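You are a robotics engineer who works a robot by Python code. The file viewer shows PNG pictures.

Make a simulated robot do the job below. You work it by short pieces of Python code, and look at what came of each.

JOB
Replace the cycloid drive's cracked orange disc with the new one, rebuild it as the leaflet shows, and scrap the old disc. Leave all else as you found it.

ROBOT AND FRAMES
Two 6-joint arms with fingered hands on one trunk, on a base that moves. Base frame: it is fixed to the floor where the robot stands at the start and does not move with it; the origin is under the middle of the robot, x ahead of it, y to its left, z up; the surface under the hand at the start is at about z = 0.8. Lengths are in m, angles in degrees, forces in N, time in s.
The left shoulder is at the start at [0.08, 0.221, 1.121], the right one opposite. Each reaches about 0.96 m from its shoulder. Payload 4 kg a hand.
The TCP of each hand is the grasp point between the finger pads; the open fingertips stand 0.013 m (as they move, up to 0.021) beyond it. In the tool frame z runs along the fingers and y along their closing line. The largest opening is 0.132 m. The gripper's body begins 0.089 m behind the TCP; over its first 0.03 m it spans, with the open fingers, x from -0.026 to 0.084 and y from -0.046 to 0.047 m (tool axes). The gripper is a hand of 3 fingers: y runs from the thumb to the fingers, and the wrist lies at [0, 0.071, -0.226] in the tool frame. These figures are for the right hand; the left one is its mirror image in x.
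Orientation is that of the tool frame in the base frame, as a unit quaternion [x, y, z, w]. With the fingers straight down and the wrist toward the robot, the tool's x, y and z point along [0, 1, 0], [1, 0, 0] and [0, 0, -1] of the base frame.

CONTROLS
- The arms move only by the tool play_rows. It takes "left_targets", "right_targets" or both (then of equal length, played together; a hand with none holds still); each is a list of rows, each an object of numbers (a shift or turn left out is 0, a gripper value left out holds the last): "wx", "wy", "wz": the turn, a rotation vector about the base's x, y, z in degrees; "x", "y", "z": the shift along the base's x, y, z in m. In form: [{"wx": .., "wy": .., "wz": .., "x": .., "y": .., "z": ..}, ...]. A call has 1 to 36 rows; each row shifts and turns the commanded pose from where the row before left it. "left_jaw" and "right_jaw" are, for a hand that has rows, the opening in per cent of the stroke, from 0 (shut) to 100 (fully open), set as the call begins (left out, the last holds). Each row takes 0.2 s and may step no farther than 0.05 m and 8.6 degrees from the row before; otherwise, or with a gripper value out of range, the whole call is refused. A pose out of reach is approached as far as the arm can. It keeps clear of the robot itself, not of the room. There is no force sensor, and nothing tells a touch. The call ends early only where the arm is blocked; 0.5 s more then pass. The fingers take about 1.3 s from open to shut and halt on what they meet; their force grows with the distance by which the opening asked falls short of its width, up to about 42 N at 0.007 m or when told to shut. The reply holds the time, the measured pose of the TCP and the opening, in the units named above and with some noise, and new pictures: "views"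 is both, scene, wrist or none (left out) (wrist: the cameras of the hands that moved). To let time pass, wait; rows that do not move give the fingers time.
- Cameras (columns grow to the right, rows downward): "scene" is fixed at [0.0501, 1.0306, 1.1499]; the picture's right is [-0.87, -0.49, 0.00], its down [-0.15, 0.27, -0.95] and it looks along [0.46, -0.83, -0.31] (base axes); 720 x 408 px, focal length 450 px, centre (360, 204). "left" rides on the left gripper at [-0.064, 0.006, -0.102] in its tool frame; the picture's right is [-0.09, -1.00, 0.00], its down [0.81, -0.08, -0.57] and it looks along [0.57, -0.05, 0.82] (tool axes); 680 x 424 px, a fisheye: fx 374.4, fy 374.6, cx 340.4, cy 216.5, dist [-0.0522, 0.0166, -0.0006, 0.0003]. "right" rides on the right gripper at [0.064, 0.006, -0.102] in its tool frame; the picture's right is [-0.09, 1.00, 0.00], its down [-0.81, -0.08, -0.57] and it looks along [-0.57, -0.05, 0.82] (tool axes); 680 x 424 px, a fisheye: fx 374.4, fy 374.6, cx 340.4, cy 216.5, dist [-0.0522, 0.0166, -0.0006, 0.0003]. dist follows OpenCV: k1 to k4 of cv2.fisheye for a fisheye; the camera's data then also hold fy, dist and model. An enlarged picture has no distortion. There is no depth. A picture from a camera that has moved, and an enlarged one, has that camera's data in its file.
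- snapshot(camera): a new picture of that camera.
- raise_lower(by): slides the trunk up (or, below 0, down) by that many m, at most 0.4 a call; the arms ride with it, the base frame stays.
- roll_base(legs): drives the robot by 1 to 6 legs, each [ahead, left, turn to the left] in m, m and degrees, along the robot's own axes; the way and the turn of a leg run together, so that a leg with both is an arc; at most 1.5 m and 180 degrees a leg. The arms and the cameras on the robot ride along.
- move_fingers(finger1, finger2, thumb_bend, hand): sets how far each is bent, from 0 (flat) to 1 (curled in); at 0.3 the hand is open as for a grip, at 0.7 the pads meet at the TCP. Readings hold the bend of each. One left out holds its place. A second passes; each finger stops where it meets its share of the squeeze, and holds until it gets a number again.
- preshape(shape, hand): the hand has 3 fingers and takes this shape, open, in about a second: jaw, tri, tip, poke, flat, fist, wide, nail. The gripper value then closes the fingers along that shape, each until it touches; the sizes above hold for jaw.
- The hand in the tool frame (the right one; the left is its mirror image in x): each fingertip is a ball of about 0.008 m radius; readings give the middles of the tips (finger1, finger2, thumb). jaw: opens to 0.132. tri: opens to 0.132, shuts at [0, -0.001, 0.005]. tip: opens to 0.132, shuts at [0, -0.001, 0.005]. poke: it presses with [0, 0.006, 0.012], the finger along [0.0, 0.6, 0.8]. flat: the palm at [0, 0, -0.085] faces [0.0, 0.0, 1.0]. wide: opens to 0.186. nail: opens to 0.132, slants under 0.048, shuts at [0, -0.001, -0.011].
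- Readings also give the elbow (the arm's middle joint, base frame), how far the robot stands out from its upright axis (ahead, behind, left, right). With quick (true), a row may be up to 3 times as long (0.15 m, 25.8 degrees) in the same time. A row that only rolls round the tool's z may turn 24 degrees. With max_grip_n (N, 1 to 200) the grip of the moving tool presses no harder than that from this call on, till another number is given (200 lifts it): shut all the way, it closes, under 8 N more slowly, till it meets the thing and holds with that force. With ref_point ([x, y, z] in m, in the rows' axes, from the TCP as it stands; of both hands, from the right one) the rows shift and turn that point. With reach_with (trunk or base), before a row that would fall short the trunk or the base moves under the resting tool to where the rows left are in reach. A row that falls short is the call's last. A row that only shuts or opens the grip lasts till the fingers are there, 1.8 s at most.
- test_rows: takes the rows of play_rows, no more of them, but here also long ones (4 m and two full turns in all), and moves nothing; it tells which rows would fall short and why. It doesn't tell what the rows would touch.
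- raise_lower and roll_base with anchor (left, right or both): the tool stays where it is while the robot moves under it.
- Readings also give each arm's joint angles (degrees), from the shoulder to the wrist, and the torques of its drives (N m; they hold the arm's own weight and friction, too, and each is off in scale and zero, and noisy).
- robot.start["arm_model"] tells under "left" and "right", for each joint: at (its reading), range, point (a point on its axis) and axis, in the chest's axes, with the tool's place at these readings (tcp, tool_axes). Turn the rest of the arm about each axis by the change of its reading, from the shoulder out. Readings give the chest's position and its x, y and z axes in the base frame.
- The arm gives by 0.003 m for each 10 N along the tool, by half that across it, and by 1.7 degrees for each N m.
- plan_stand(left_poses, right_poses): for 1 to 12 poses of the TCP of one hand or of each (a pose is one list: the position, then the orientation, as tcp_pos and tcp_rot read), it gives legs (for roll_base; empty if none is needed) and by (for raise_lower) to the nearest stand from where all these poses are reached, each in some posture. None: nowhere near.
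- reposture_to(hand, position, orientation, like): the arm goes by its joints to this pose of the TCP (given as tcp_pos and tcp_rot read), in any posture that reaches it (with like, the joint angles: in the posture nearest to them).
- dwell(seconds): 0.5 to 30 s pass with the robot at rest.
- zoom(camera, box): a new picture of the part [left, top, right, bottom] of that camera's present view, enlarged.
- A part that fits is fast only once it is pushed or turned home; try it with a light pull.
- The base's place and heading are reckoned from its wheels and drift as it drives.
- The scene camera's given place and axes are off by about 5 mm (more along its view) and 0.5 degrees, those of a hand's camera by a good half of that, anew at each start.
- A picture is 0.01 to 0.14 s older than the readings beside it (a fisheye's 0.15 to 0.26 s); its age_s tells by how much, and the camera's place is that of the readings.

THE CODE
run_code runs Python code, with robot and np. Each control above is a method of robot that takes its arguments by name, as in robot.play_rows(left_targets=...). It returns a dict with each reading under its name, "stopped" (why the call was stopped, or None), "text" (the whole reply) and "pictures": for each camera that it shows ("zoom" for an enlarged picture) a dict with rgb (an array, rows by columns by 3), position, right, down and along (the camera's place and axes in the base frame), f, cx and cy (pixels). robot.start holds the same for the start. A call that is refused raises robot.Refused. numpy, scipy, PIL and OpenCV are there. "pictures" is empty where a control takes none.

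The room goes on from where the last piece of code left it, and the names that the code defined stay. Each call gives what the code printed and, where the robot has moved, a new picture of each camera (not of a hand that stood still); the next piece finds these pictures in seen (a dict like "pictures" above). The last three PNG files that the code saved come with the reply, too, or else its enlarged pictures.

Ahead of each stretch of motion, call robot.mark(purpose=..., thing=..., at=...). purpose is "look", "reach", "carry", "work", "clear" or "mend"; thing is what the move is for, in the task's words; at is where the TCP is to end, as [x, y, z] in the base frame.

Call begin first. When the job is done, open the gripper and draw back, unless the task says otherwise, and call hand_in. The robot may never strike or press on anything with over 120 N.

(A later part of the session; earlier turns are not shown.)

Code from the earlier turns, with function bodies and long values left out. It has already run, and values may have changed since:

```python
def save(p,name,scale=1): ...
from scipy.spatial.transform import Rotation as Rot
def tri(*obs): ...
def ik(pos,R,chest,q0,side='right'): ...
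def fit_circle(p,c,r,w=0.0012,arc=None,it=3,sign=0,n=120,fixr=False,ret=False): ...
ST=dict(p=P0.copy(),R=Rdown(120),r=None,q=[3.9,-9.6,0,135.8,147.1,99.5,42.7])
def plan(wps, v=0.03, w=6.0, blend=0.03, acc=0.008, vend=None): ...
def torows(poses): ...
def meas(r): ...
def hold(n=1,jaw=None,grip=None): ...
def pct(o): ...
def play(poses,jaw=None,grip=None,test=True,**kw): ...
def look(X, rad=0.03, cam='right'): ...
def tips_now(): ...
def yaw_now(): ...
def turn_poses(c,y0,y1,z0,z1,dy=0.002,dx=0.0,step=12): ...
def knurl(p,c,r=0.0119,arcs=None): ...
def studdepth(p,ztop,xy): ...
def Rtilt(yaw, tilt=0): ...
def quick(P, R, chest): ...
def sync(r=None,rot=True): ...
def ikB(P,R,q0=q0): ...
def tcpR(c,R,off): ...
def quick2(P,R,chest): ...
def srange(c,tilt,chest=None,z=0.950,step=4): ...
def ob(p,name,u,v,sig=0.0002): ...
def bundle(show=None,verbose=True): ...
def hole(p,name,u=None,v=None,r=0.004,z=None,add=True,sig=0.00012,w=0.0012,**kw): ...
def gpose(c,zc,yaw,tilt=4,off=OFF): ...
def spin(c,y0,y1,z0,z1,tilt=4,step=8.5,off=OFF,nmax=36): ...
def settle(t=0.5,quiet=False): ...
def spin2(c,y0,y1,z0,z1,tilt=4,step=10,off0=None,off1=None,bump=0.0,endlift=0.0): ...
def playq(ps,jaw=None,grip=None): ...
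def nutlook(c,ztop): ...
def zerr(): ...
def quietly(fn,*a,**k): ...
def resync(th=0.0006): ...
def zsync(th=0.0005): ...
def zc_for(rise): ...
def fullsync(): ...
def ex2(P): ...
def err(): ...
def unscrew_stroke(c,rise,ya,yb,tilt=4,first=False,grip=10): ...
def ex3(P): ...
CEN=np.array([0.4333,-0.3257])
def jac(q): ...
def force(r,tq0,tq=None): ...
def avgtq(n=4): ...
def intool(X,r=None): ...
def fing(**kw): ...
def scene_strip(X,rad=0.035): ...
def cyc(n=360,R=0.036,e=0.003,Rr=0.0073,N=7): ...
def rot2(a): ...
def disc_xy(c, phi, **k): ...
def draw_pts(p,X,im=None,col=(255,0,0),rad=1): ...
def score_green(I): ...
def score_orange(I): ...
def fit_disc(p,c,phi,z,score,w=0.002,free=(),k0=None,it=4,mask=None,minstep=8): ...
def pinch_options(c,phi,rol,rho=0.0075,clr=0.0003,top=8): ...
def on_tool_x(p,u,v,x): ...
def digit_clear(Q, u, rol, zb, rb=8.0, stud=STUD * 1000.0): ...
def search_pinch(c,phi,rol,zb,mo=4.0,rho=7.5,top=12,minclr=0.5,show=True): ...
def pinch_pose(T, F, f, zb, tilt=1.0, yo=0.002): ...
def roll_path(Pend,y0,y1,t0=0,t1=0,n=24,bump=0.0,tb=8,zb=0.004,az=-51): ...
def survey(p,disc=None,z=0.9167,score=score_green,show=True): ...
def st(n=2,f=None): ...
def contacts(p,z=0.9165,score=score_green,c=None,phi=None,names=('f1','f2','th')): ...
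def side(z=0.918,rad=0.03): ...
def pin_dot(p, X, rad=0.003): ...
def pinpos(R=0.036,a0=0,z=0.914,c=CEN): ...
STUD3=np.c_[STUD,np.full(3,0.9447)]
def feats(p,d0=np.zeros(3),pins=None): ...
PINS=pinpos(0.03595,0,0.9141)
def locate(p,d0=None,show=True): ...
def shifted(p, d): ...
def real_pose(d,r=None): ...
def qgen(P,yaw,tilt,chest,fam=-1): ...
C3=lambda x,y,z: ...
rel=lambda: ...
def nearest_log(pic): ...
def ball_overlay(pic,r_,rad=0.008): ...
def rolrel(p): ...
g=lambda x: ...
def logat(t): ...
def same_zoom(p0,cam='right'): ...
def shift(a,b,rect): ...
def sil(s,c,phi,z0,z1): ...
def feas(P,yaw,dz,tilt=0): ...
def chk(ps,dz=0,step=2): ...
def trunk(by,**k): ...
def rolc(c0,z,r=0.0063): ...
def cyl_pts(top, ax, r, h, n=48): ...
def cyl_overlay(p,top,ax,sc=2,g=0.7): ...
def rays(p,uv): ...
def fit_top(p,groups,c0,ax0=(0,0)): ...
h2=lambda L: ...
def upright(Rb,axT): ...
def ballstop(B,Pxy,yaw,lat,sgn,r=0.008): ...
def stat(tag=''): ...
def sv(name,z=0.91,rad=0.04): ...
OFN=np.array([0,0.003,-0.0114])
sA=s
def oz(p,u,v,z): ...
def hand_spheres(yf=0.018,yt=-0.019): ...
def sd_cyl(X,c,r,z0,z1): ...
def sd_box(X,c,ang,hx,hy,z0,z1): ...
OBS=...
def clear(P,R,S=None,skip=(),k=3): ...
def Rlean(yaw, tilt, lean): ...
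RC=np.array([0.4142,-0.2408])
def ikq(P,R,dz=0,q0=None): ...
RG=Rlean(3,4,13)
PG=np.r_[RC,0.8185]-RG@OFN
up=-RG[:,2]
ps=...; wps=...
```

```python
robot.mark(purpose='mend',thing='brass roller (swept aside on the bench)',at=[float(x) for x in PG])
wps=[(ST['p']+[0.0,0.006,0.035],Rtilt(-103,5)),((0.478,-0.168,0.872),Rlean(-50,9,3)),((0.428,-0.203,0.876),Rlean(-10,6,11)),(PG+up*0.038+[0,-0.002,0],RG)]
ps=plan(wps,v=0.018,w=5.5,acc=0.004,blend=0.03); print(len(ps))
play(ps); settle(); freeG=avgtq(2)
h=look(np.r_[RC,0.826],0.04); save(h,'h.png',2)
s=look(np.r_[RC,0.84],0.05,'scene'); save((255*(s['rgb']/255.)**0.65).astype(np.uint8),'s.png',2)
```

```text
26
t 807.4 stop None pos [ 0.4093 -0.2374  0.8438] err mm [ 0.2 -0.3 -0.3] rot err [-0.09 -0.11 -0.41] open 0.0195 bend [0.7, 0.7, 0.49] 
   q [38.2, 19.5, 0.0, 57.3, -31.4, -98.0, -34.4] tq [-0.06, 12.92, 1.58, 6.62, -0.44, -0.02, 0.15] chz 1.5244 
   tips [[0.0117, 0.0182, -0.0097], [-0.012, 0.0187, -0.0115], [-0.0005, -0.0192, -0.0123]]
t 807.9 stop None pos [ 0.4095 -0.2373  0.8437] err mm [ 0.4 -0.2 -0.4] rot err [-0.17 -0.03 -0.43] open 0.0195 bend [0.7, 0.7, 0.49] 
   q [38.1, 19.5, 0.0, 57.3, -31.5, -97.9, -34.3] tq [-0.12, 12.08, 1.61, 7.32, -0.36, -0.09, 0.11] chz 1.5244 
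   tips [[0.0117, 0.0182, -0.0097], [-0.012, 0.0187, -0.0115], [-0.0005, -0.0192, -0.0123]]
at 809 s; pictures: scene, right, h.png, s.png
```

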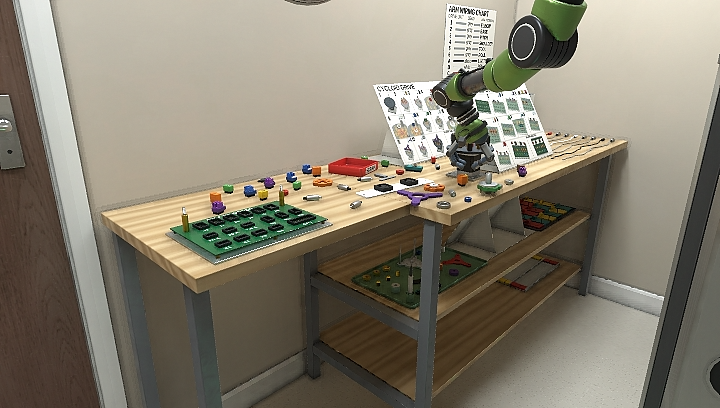

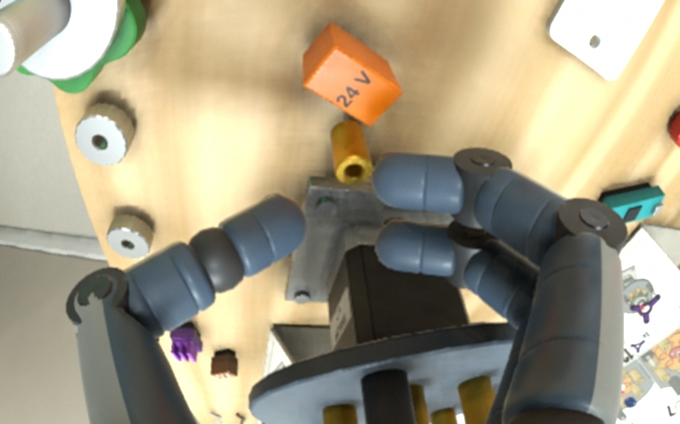

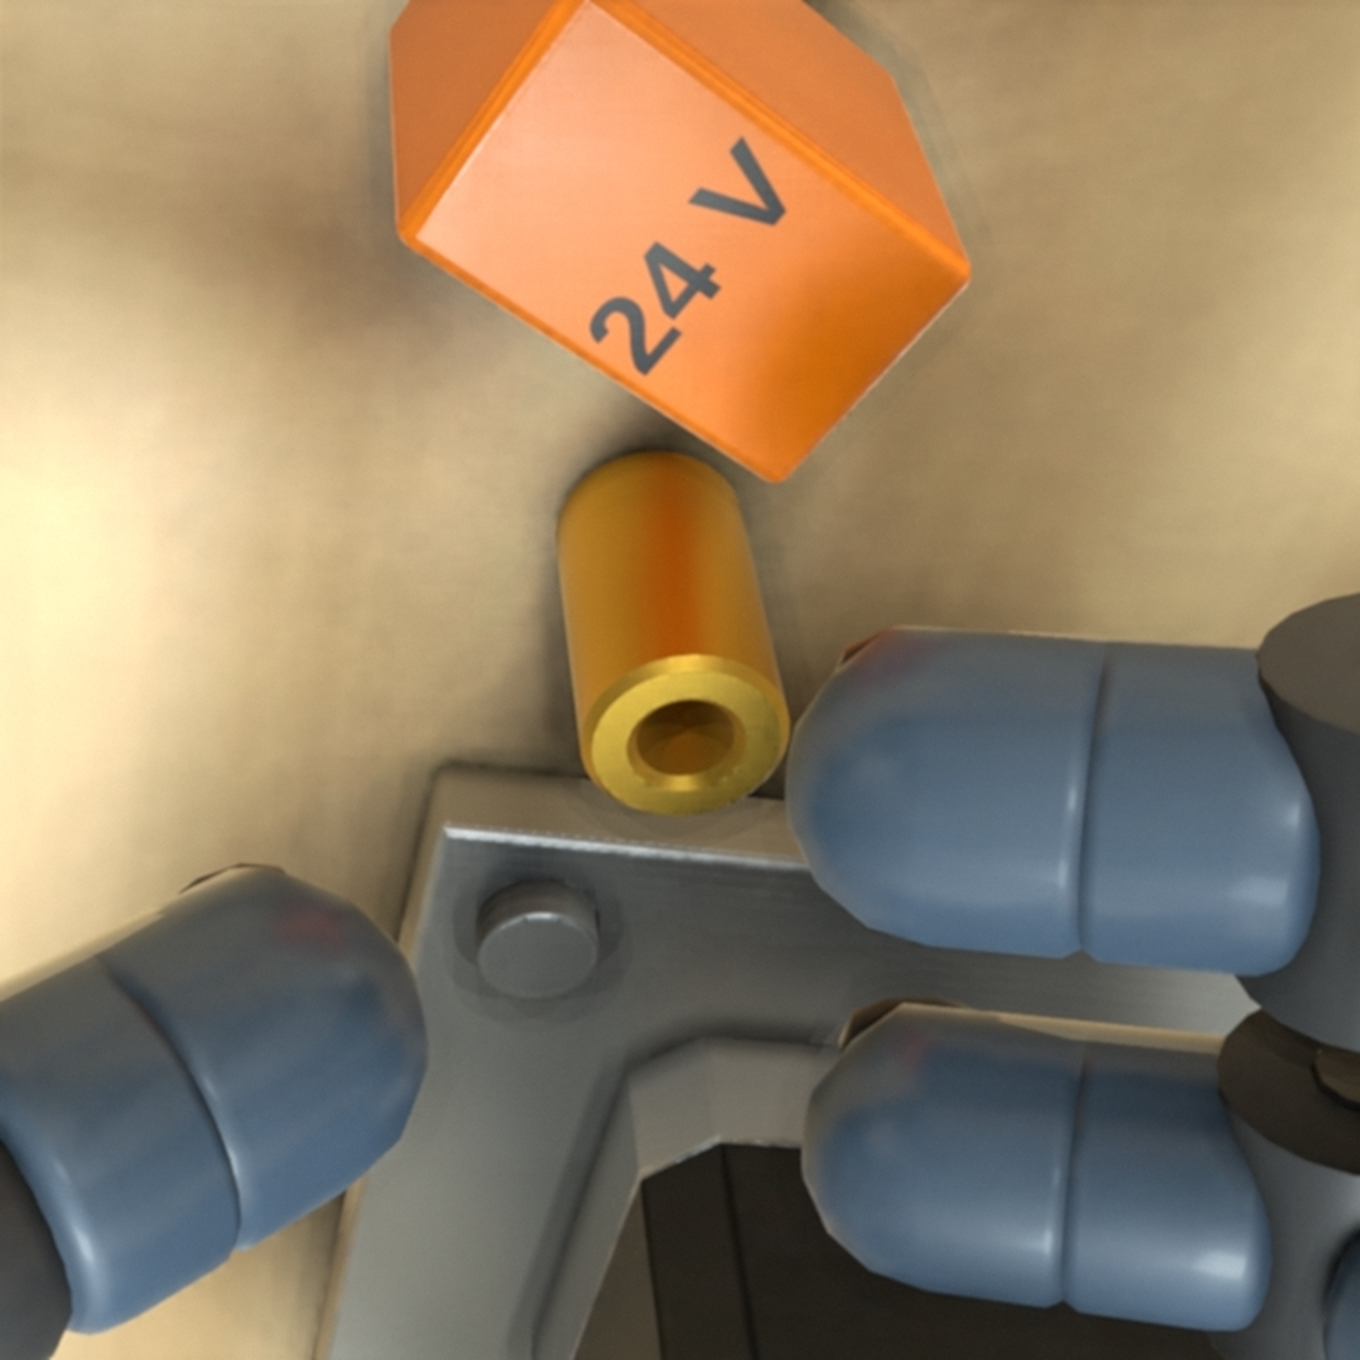

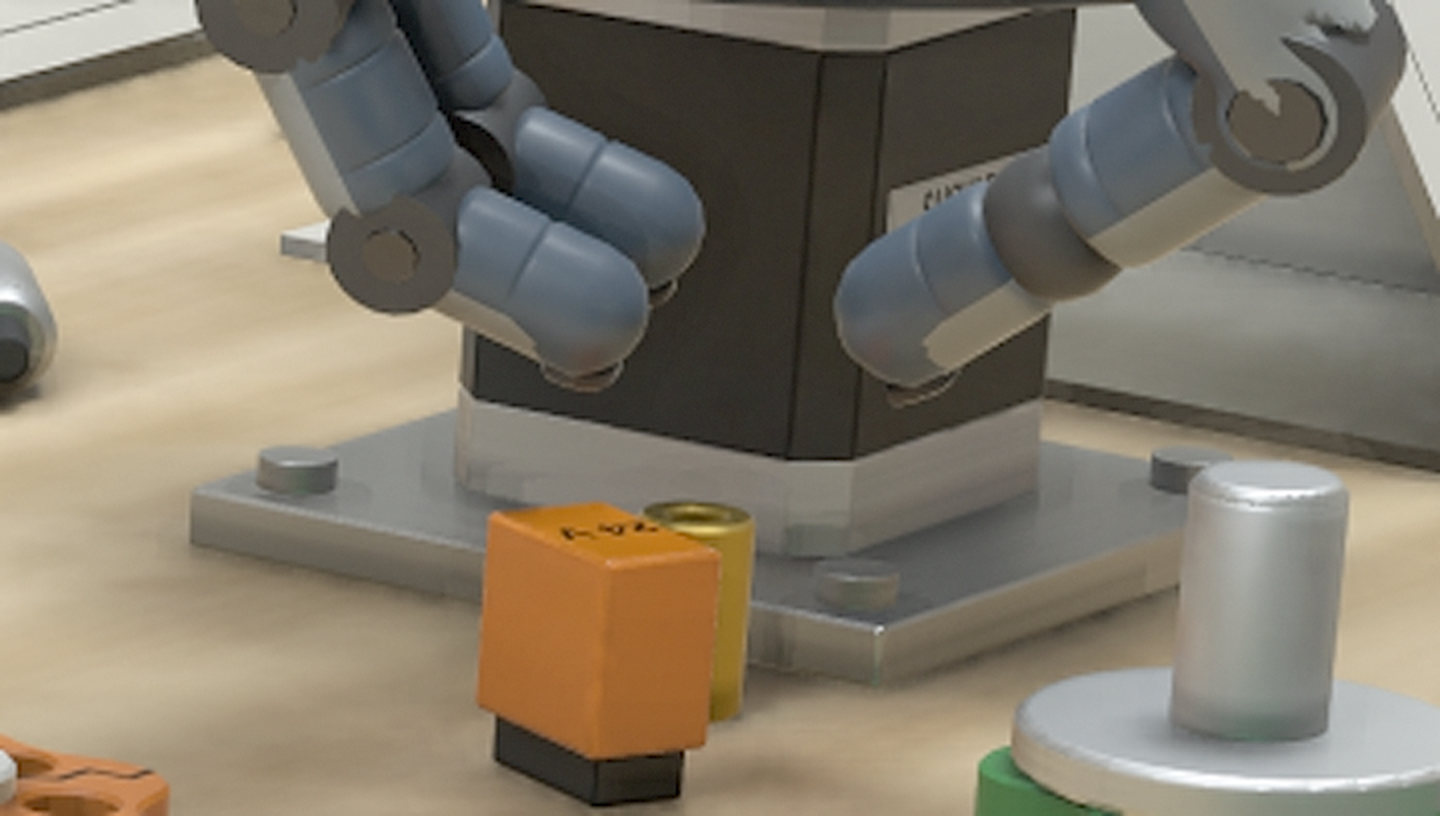

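```python
print('tri top',tri((h,(688+.5)/2-.5,(741+.5)/2-.5),(sA,(804+.5)/2-.5,(291+.5)/2-.5)) if True else '')
for z_ in (0.8245,0.826):
    c0=oz(h,688,741,z_); c,rr,inl=fit_circle(h,c0,0.00635,w=0.0008); print(z_,c.round(4),round(rr*1e3,2),inl)
print('relay',[oz(h,u,v,0.832).round(4) for u,v in ((778,482),(970,270),(400,235))])
print('foot',oz(h,447,830,0.809).round(4))
print('roller bottom edge',oz(h,655,453,0.8018).round(4))
```

```text
tri top (array([ 0.4153, -0.2433,  0.8251]), [0.0002, 0.0002])
0.8245 [ 0.4156 -0.2441  0.8245] 6.5 0.8833333333333333
0.826 [ 0.4155 -0.2428  0.826 ] 6.41 0.8833333333333333
relay [array([ 0.42  , -0.2188,  0.832 ]), array([ 0.4297, -0.2071,  0.832 ]), array([ 0.401 , -0.2026,  0.832 ])]
foot [ 0.398  -0.2644  0.809 ]
roller bottom edge [ 0.416  -0.2364  0.8018]
at 809 s; pictures: none, as the robot has not moved
```

```python
RC=np.array([0.4155,-0.2432])
OBS['relay']=lambda X:sd_box(X,np.array([0.4153,-0.2046]),-40,0.0128,0.008,0.8,0.833)
RG=Rlean(3,4,14); PG=np.r_[RC,0.8185]-RG@OFN
Pm=PG+np.array([-0.0005,0.002,0.02])
ps=plan([(Pm,RG),(PG+[0.0008,0.0003,0],RG)],v=0.006,acc=0.003)
print([clear(P,R,skip=('bench',),k=1)[0] for P,R in ps])
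play(ps); tq=avgtq(2); print(force(ST['r'],freeG,tq)[0], (meas(ST['r'])[0]-PG)*1e3)
c,rr,inl,h=rolc(RC,0.8255); print(c,intool(c),intool(c-[0,0,0.007]),rr,inl); save(h,'h.png',2)
s=look(np.r_[RC,0.825],0.04,'scene'); save((255*(s['rgb']/255.)**0.65).astype(np.uint8),'s.png',2)
```

```text
[(7.5, 'plate'), (7.4, 'plate'), (6.4, 'relay'), (5.4, 'relay'), (6.0, 'relay'), (6.8, 'relay'), (7.4, 'relay'), (7.9, 'relay'), (8.0, 'relay')]
t 811.0 stop None pos [ 0.4147 -0.247   0.8065] err mm [ 0.5 -1.2 -0.8] rot err [-0.41  0.08 -0.25] open 0.0195 bend [0.7, 0.7, 0.49] 
   q [38.1, 25.1, 0.0, 41.4, -32.1, -88.7, -28.4] tq [0.17, 13.35, 1.75, 6.23, -0.42, -0.01, 0.11] chz 1.5244 
   tips [[0.0117, 0.0182, -0.0097], [-0.012, 0.0187, -0.0115], [-0.0005, -0.0192, -0.0123]]
[-0.1  0.2  1. ] [ 1.0737 -0.8296 -0.7563]
[ 0.4155 -0.2435  0.8255] [ -1.4   2.5 -19.1] [  0.3   2.  -12.3] 0.007006071810819415 0.9
at 812 s; pictures: scene, right, h.png, s.png
```

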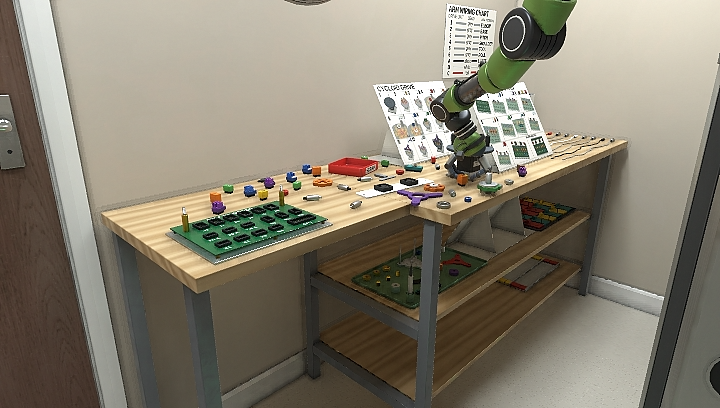

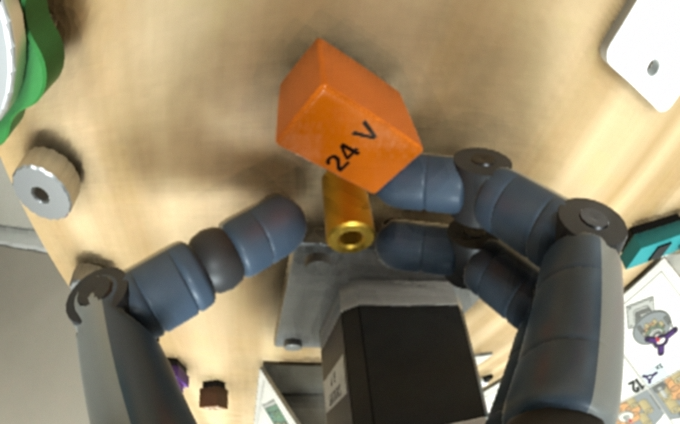

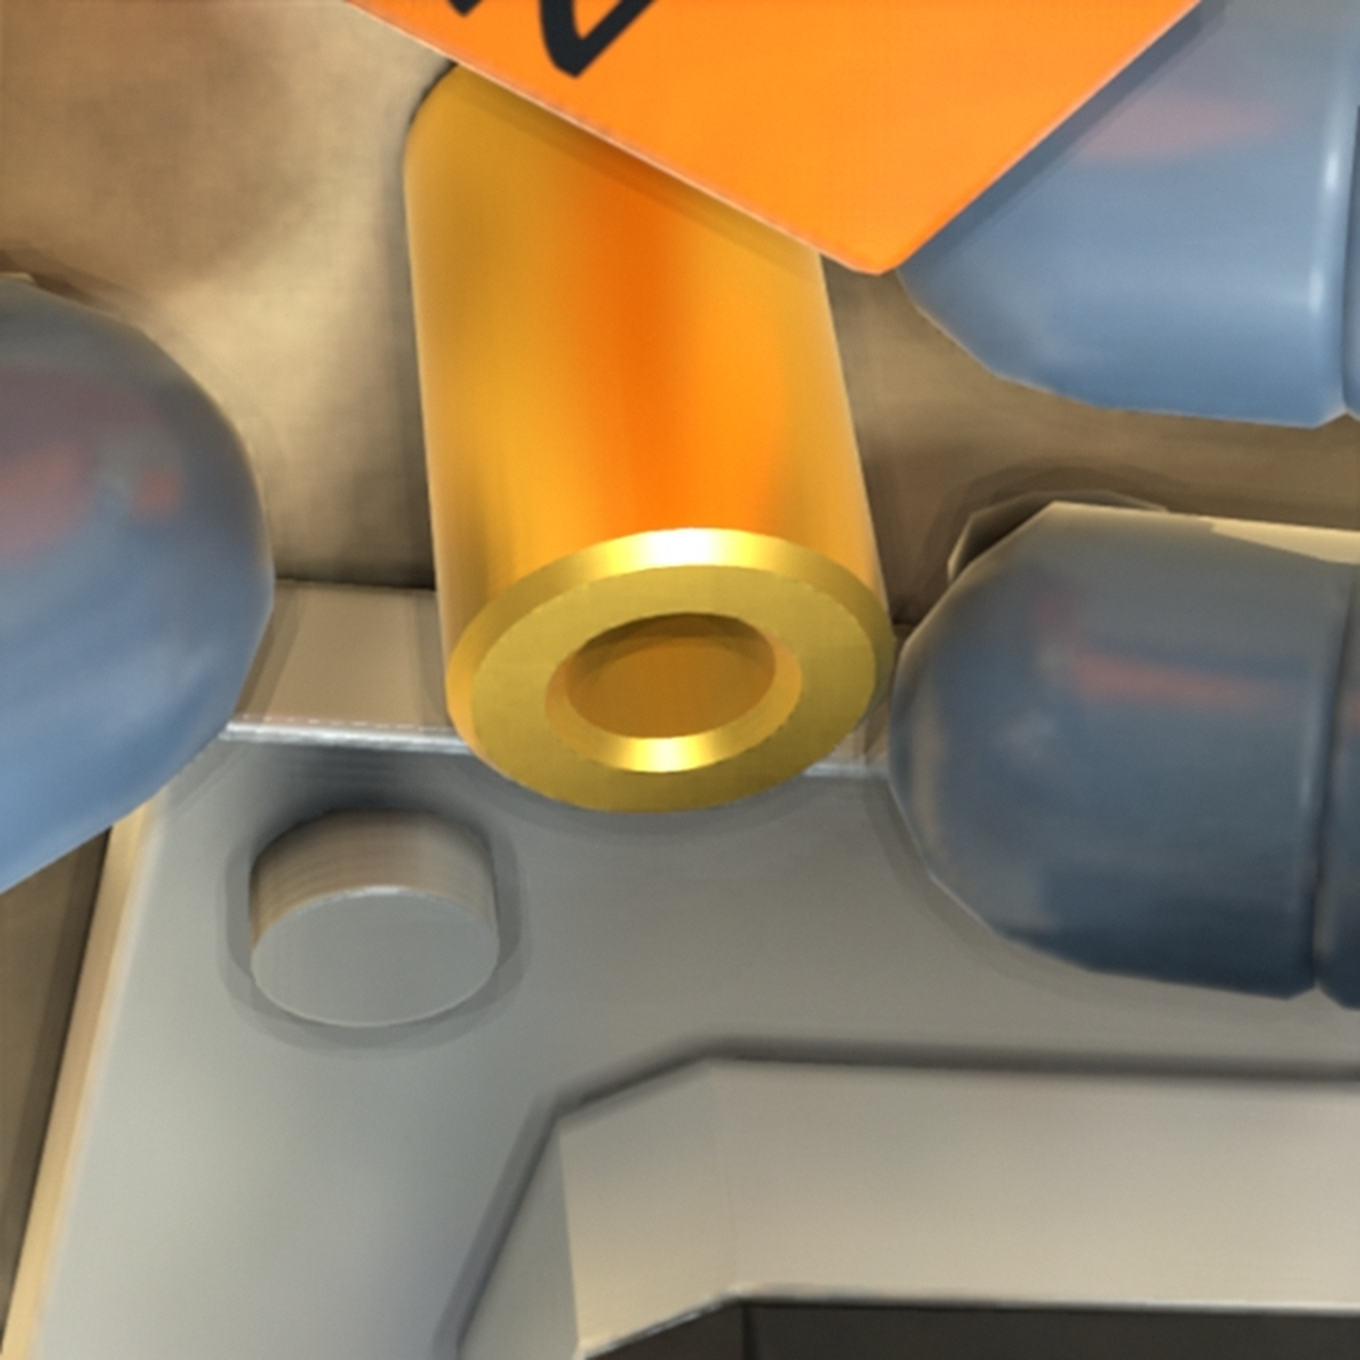

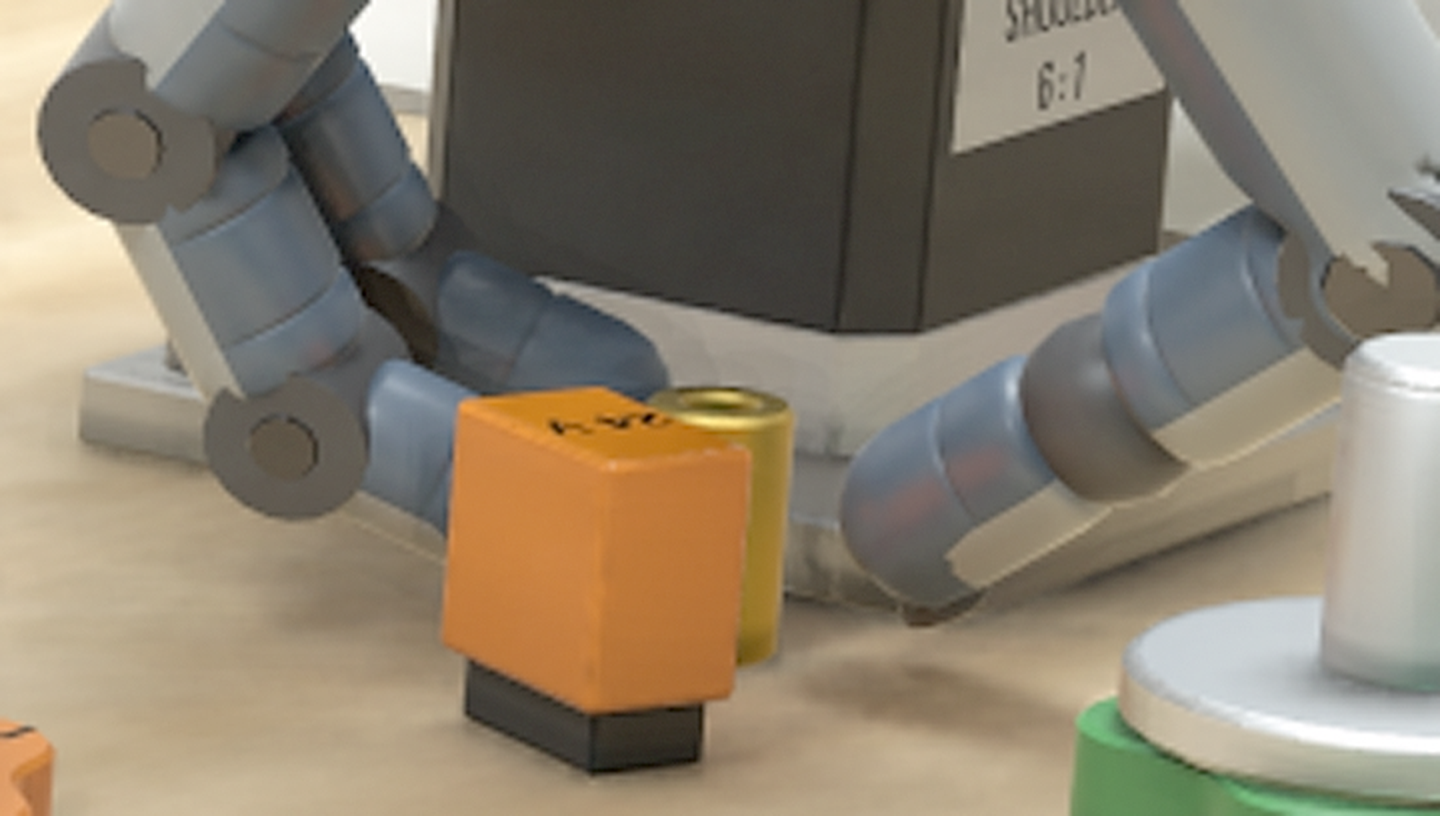

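```python
hold(3,jaw=pct(0.001),grip=4)
tq=avgtq(2); print(force(ST['r'],freeG,tq)[0],(np.array(ST['r']['right_fingertips'])*1e3).round(1).tolist(),ST['r']['right_opening'])
h=look(np.r_[RC,0.822],0.02); save(h,'h.png',2)
s=look(np.r_[RC,0.825],0.04,'scene'); save((255*(s['rgb']/255.)**0.65).astype(np.uint8),'s.png',2)
```

```text
t 813.3 stop None pos [ 0.4146 -0.247   0.8066] err mm [ 0.4 -1.2 -0.7] rot err [-0.33  0.02 -0.07] open 0.0046 bend [0.74, 0.74, 0.56] 
   q [38.1, 25.0, 0.0, 41.5, -32.1, -88.7, -28.4] tq [0.24, 12.63, 2.1, 6.46, -0.36, -0.16, 0.1] chz 1.5244 
   tips [[0.0119, 0.0098, -0.0099], [-0.0112, 0.0103, -0.0114], [-0.0003, -0.0107, -0.0134]]
[ 0.1 -0.1  0.3] [[11.9, 9.8, -9.9], [-11.2, 10.3, -11.4], [-0.3, -10.7, -13.4]] 0.0045
at 814 s; pictures: scene, right, h.png, s.png
```

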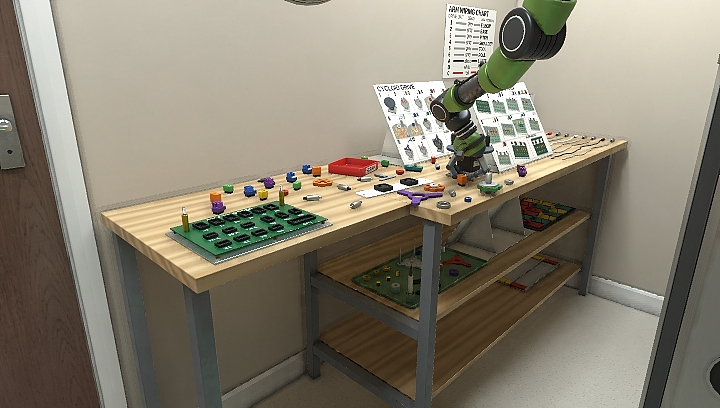

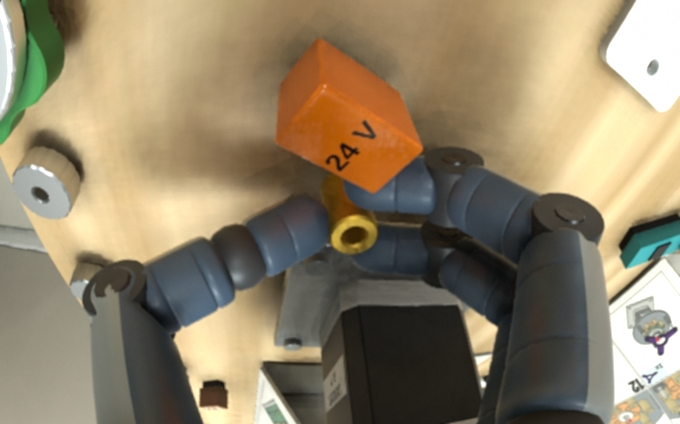

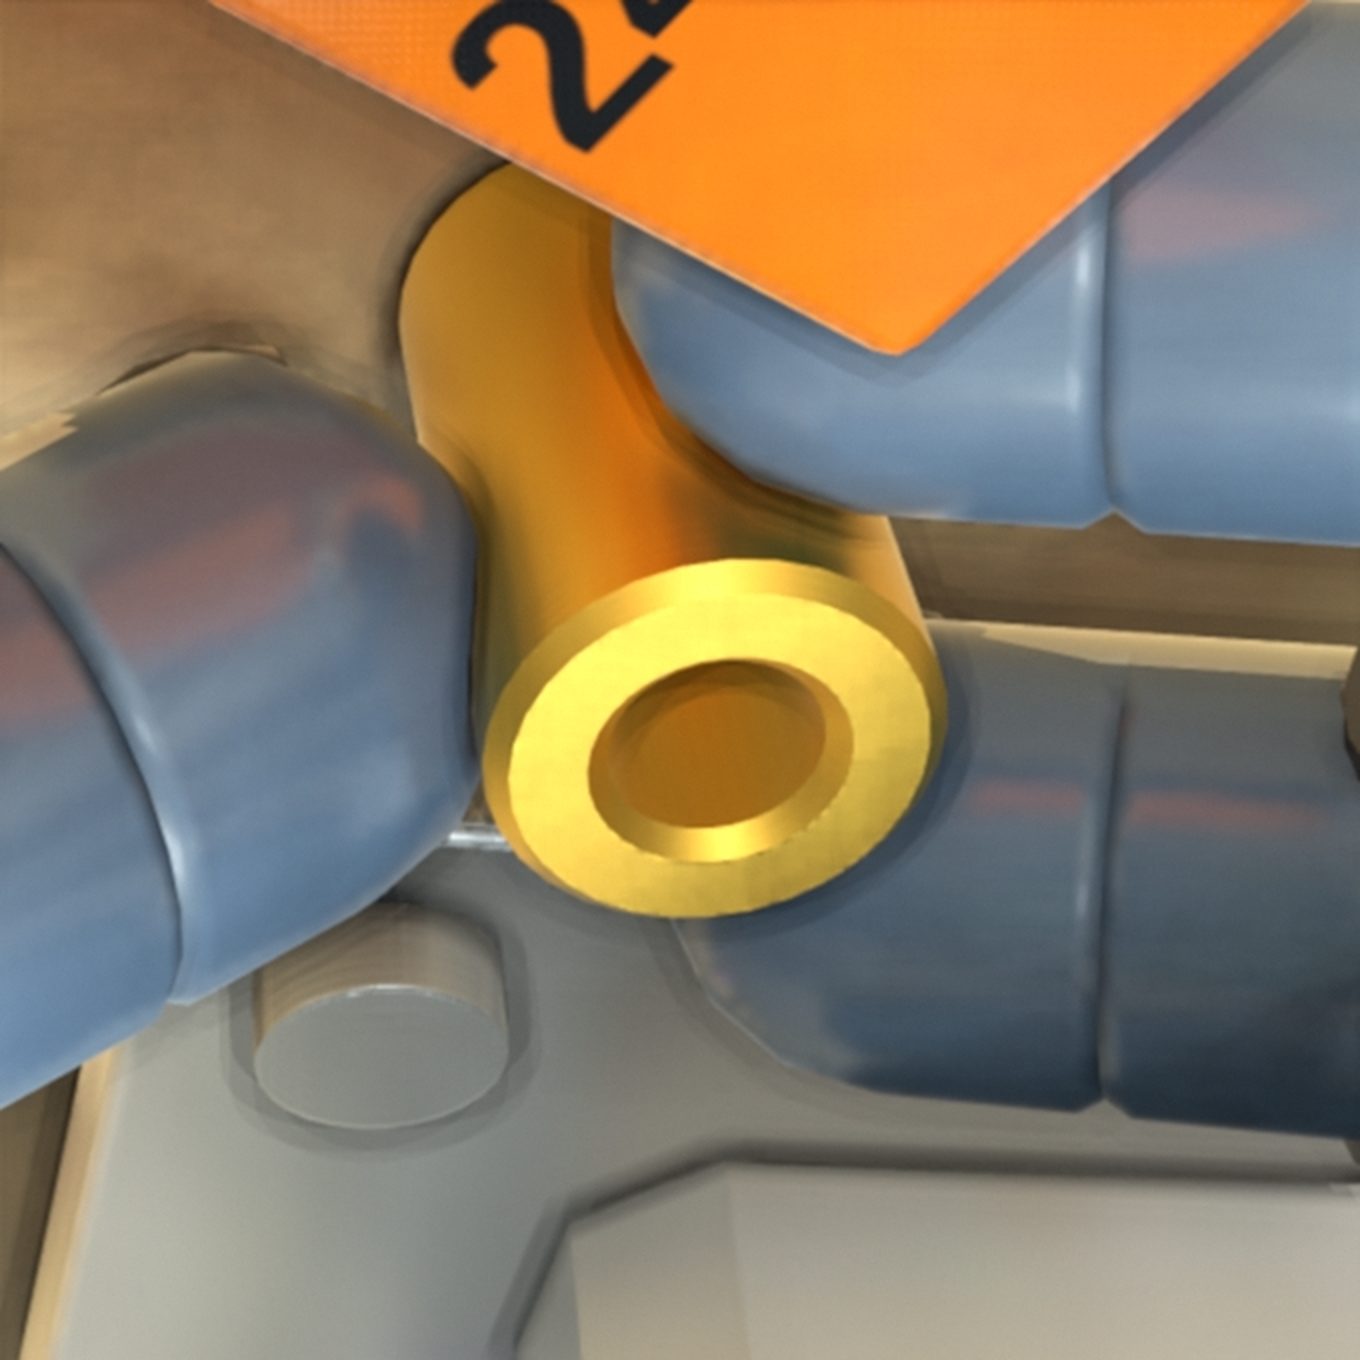

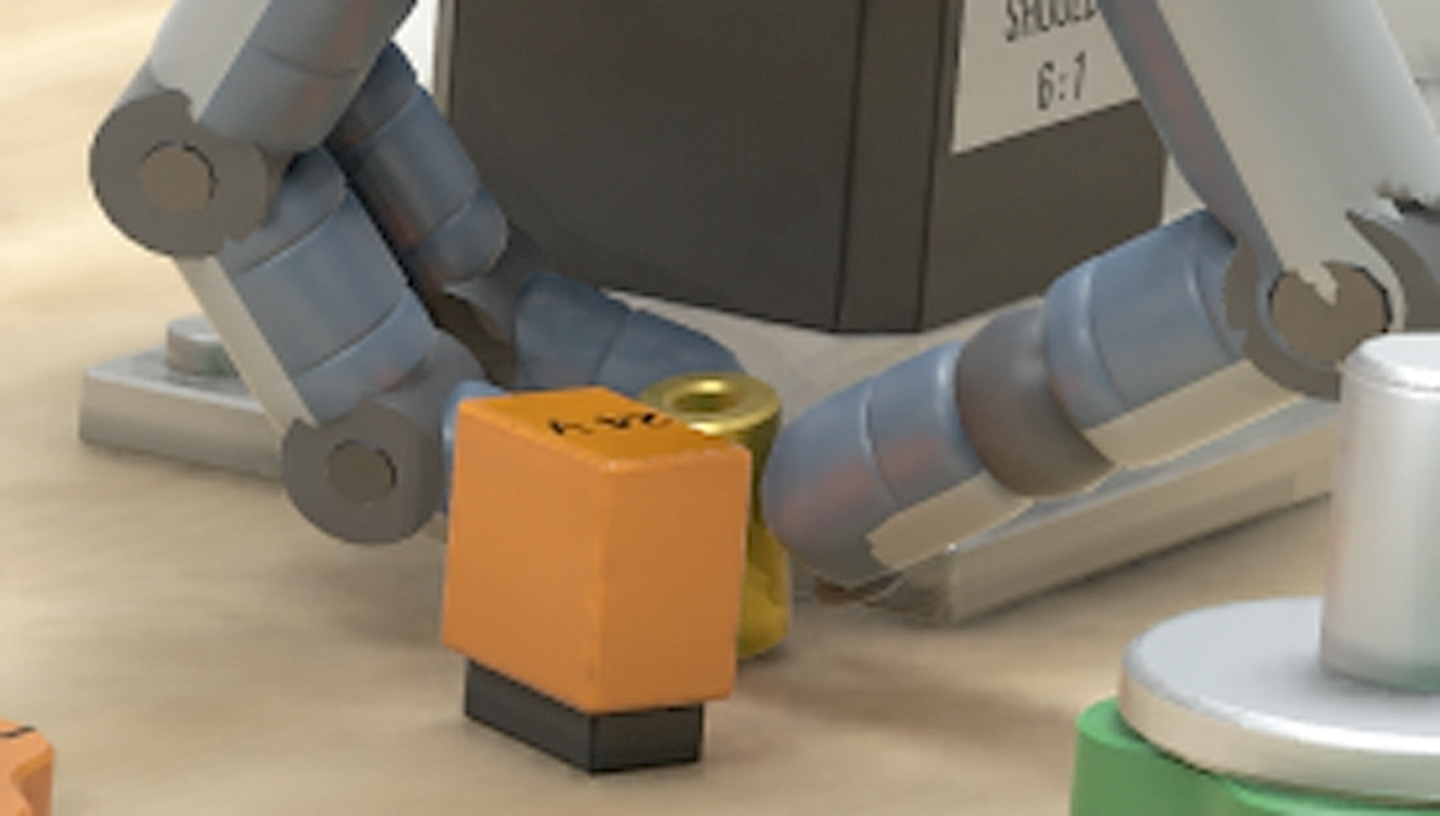

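```python
robot.mark(purpose='carry',thing='brass roller, back onto its pin',at=[float(x) for x in np.r_[PINS[6][:2],0.915]])
P5=ST['p'].copy(); Sc=hand_spheres(0.010,-0.0107)
wps=[(P5+[-0.0008,0.0015,0.02],RG),(P5+[-0.003,0.010,0.048],RG),(P5+[-0.006,0.026,0.095],Rlean(10,4,10))]
ps=plan(wps,v=0.012,acc=0.003); print(len(ps),[clear(P,R,Sc,skip=('bench',),k=1)[0] for P,R in ps],chk(ps))
play(ps); settle()
P,R=meas(ST['r']); c0=P+R@np.array([0,0.003,-0.019])
ph=look(c0+R[:,2]*0.004,0.018); ps_=look(c0+R[:,2]*0.012,0.022,'scene')
save(ph,'h.png',2); save((255*(ps_['rgb']/255.)**0.6).astype(np.uint8),'s.png',2)
```

```text
12 [(4.3, 'relay'), (3.9, 'relay'), (3.1, 'relay'), (3.9, 'relay'), (5.4, 'plate'), (5.5, 'plate'), (8.5, 'plate'), (12.1, 'plate'), (17.1, 'plate'), (22.7, 'plate'), (24.5, 'studA'), (25.2, 'studA')] [(42, -89, 0.0), (47, -92, 0.0), (56, -97, 0.0), (64, -101, 0.0), (70, -104, 0.0), (73, -106, 0.0), (74, -106, 0.0)]
t 817.1 stop None pos [ 0.408  -0.2218  0.9017] err mm [-0.2 -2.  -0.6] rot err [-0.38  0.18 -0.15] open 0.0042 bend [0.74, 0.74, 0.56] 
   q [37.4, 14.7, 0.0, 74.4, -33.4, -106.5, -48.2] tq [0.44, 11.87, 1.45, 7.74, -0.49, -0.06, 0.05] chz 1.5244 
   tips [[0.0119, 0.0098, -0.0099], [-0.0112, 0.0103, -0.0114], [-0.0003, -0.0107, -0.0134]]
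t 817.6 stop None pos [ 0.408  -0.222   0.9017] err mm [-0.2 -2.2 -0.6] rot err [-0.38  0.18 -0.15] open 0.0036 bend [0.74, 0.74, 0.56] 
   q [37.4, 14.7, 0.0, 74.4, -33.4, -106.5, -48.2] tq [0.06, 11.69, 1.73, 7.49, -0.43, 0.01, 0.11] chz 1.5244 
   tips [[0.012, 0.0087, -0.0108], [-0.0123, 0.0093, -0.0111], [-0.0006, -0.011, -0.0122]]
at 818 s; pictures: scene, right, h.png, s.png
```

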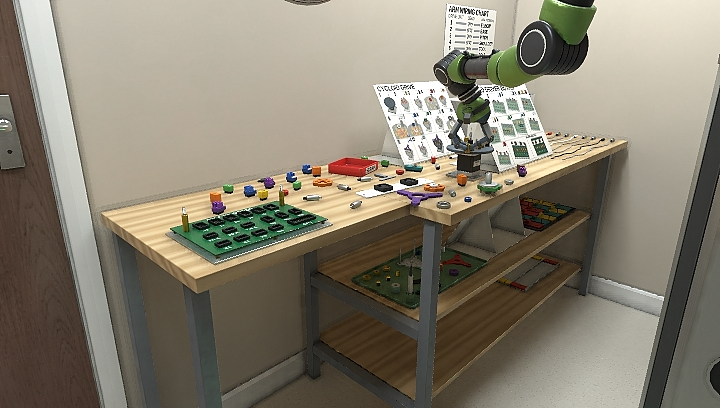

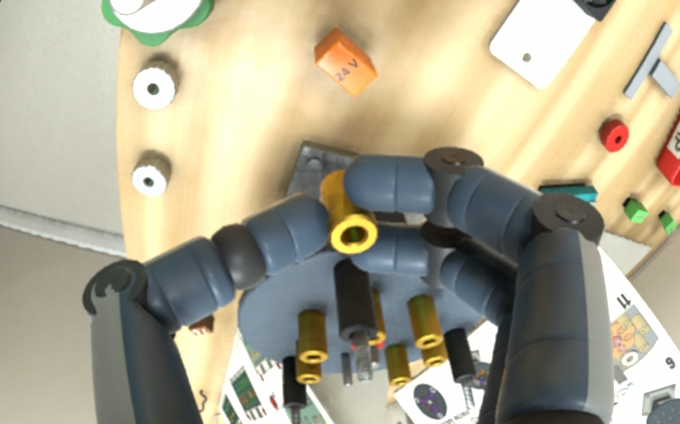

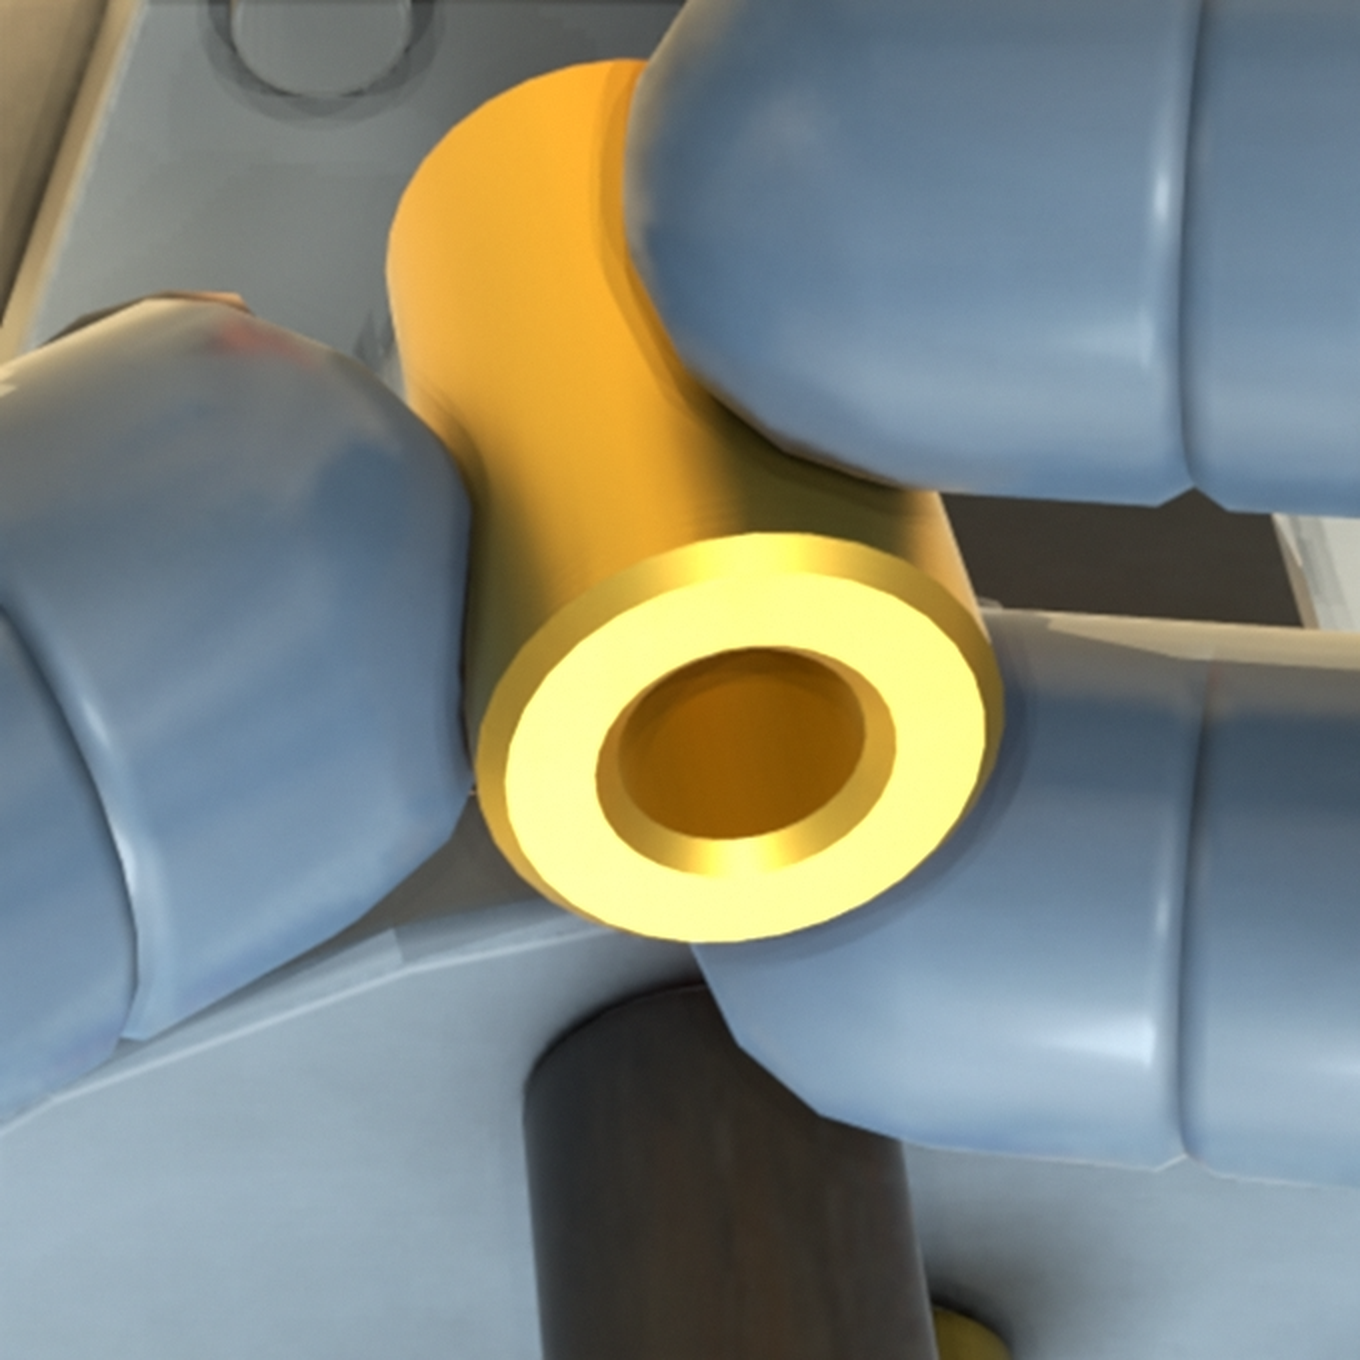

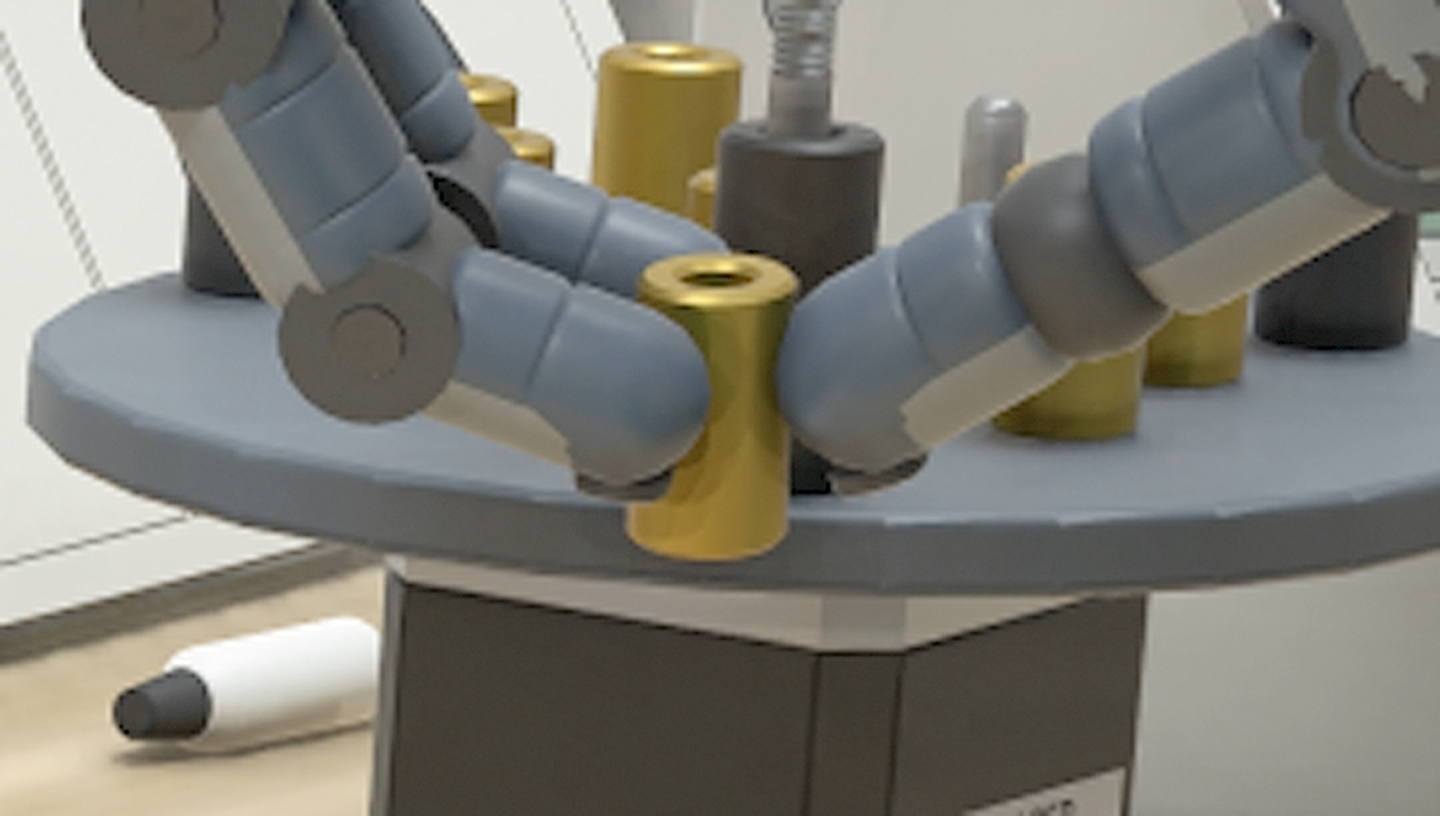

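```python
G=[(0.00635,0,h2([(505,790),(520,710),(570,640),(660,590),(770,572),(880,590),(960,660),(985,735),(960,820),(880,895),(720,942),(600,920),(535,860)])),
   (0.00395,0,h2([(597,770),(640,690),(760,646),(860,675),(896,745),(850,835),(730,875),(630,845)])),
   (0.007,0.0235,h2([(387,265),(400,200),(450,130),(530,80),(620,60)]))]
P,R=meas(ST['r'])
top,ax,f_=fit_top(ph,G,c0,ax0=(0.07,-0.17))
axT=R.T@ax; topT=R.T@(top-P); botT=topT+axT*0.0242
print((topT*1e3).round(1),axT.round(3),(botT*1e3).round(1),f_.round(2))
save(cyl_overlay(ph,top,ax),'h.png'); save(cyl_overlay(ps_,top,ax),'s.png')
for yaw in (35,49.5,60,75):
    RI=upright(Rtilt(yaw,4),axT); out=[]
    for zb in (0.918,0.909,0.904):
        PI=np.r_[PINS[6][:2],zb]-RI@botT; q,e=ikq(PI,RI); out.append((zb,clear(PI,RI,Sc,k=2),int(q[3]),int(q[5]),round(e*1e3,1)))
    print(yaw,(-RI[:,2]).round(3),out)
```

```text
[  1.4   4.8 -20.8] [ 0.068 -0.135  0.988] [3.  1.5 3.1] [-0.07  0.02  0.18  0.1  -0.05 -0.04 -0.17 -0.05  0.06  0.04  0.   -0.
 -0.21 -0.05  0.01 -0.03 -0.03 -0.    0.1  -0.04 -0.05 -0.    0.05  0.04
  0.   -0.03]
35 [-0.15  -0.022  0.988] [(0.918, [(1.1, 'studC'), (14.2, 'rol5')], 47, -82, 0.0), (0.909, [(0.3, 'studC'), (7.0, 'rol5')], 45, -80, 0.0), (0.904, [(-2.0, 'studC'), (2.9, 'rol5')], 43, -79, 0.0)]
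49.5 [-0.14  -0.059  0.988] [(0.918, [(8.6, 'studC'), (11.9, 'rol5')], 51, -76, 0.0), (0.909, [(5.1, 'rol5'), (5.6, 'studC')], 49, -74, 0.0), (0.904, [(1.4, 'rol5'), (4.4, 'studC')], 47, -73, 0.0)]
60 [-0.126 -0.083  0.988] [(0.918, [(10.6, 'rol5'), (12.2, 'rol0')], 53, -71, 0.0), (0.909, [(4.3, 'rol5'), (6.9, 'rol0')], 51, -69, 0.0), (0.904, [(0.7, 'rol5'), (5.7, 'rol0')], 50, -68, 0.0)]
75 [-0.101 -0.113  0.988] [(0.918, [(9.7, 'rol5'), (11.3, 'rol0')], 56, -64, 0.0), (0.909, [(3.5, 'rol5'), (5.7, 'rol0')], 54, -63, 0.0), (0.904, [(1.1, 'rol5'), (3.7, 'rol0')], 53, -62, 0.0)]
at 818 s; pictures: h.png, s.png
```

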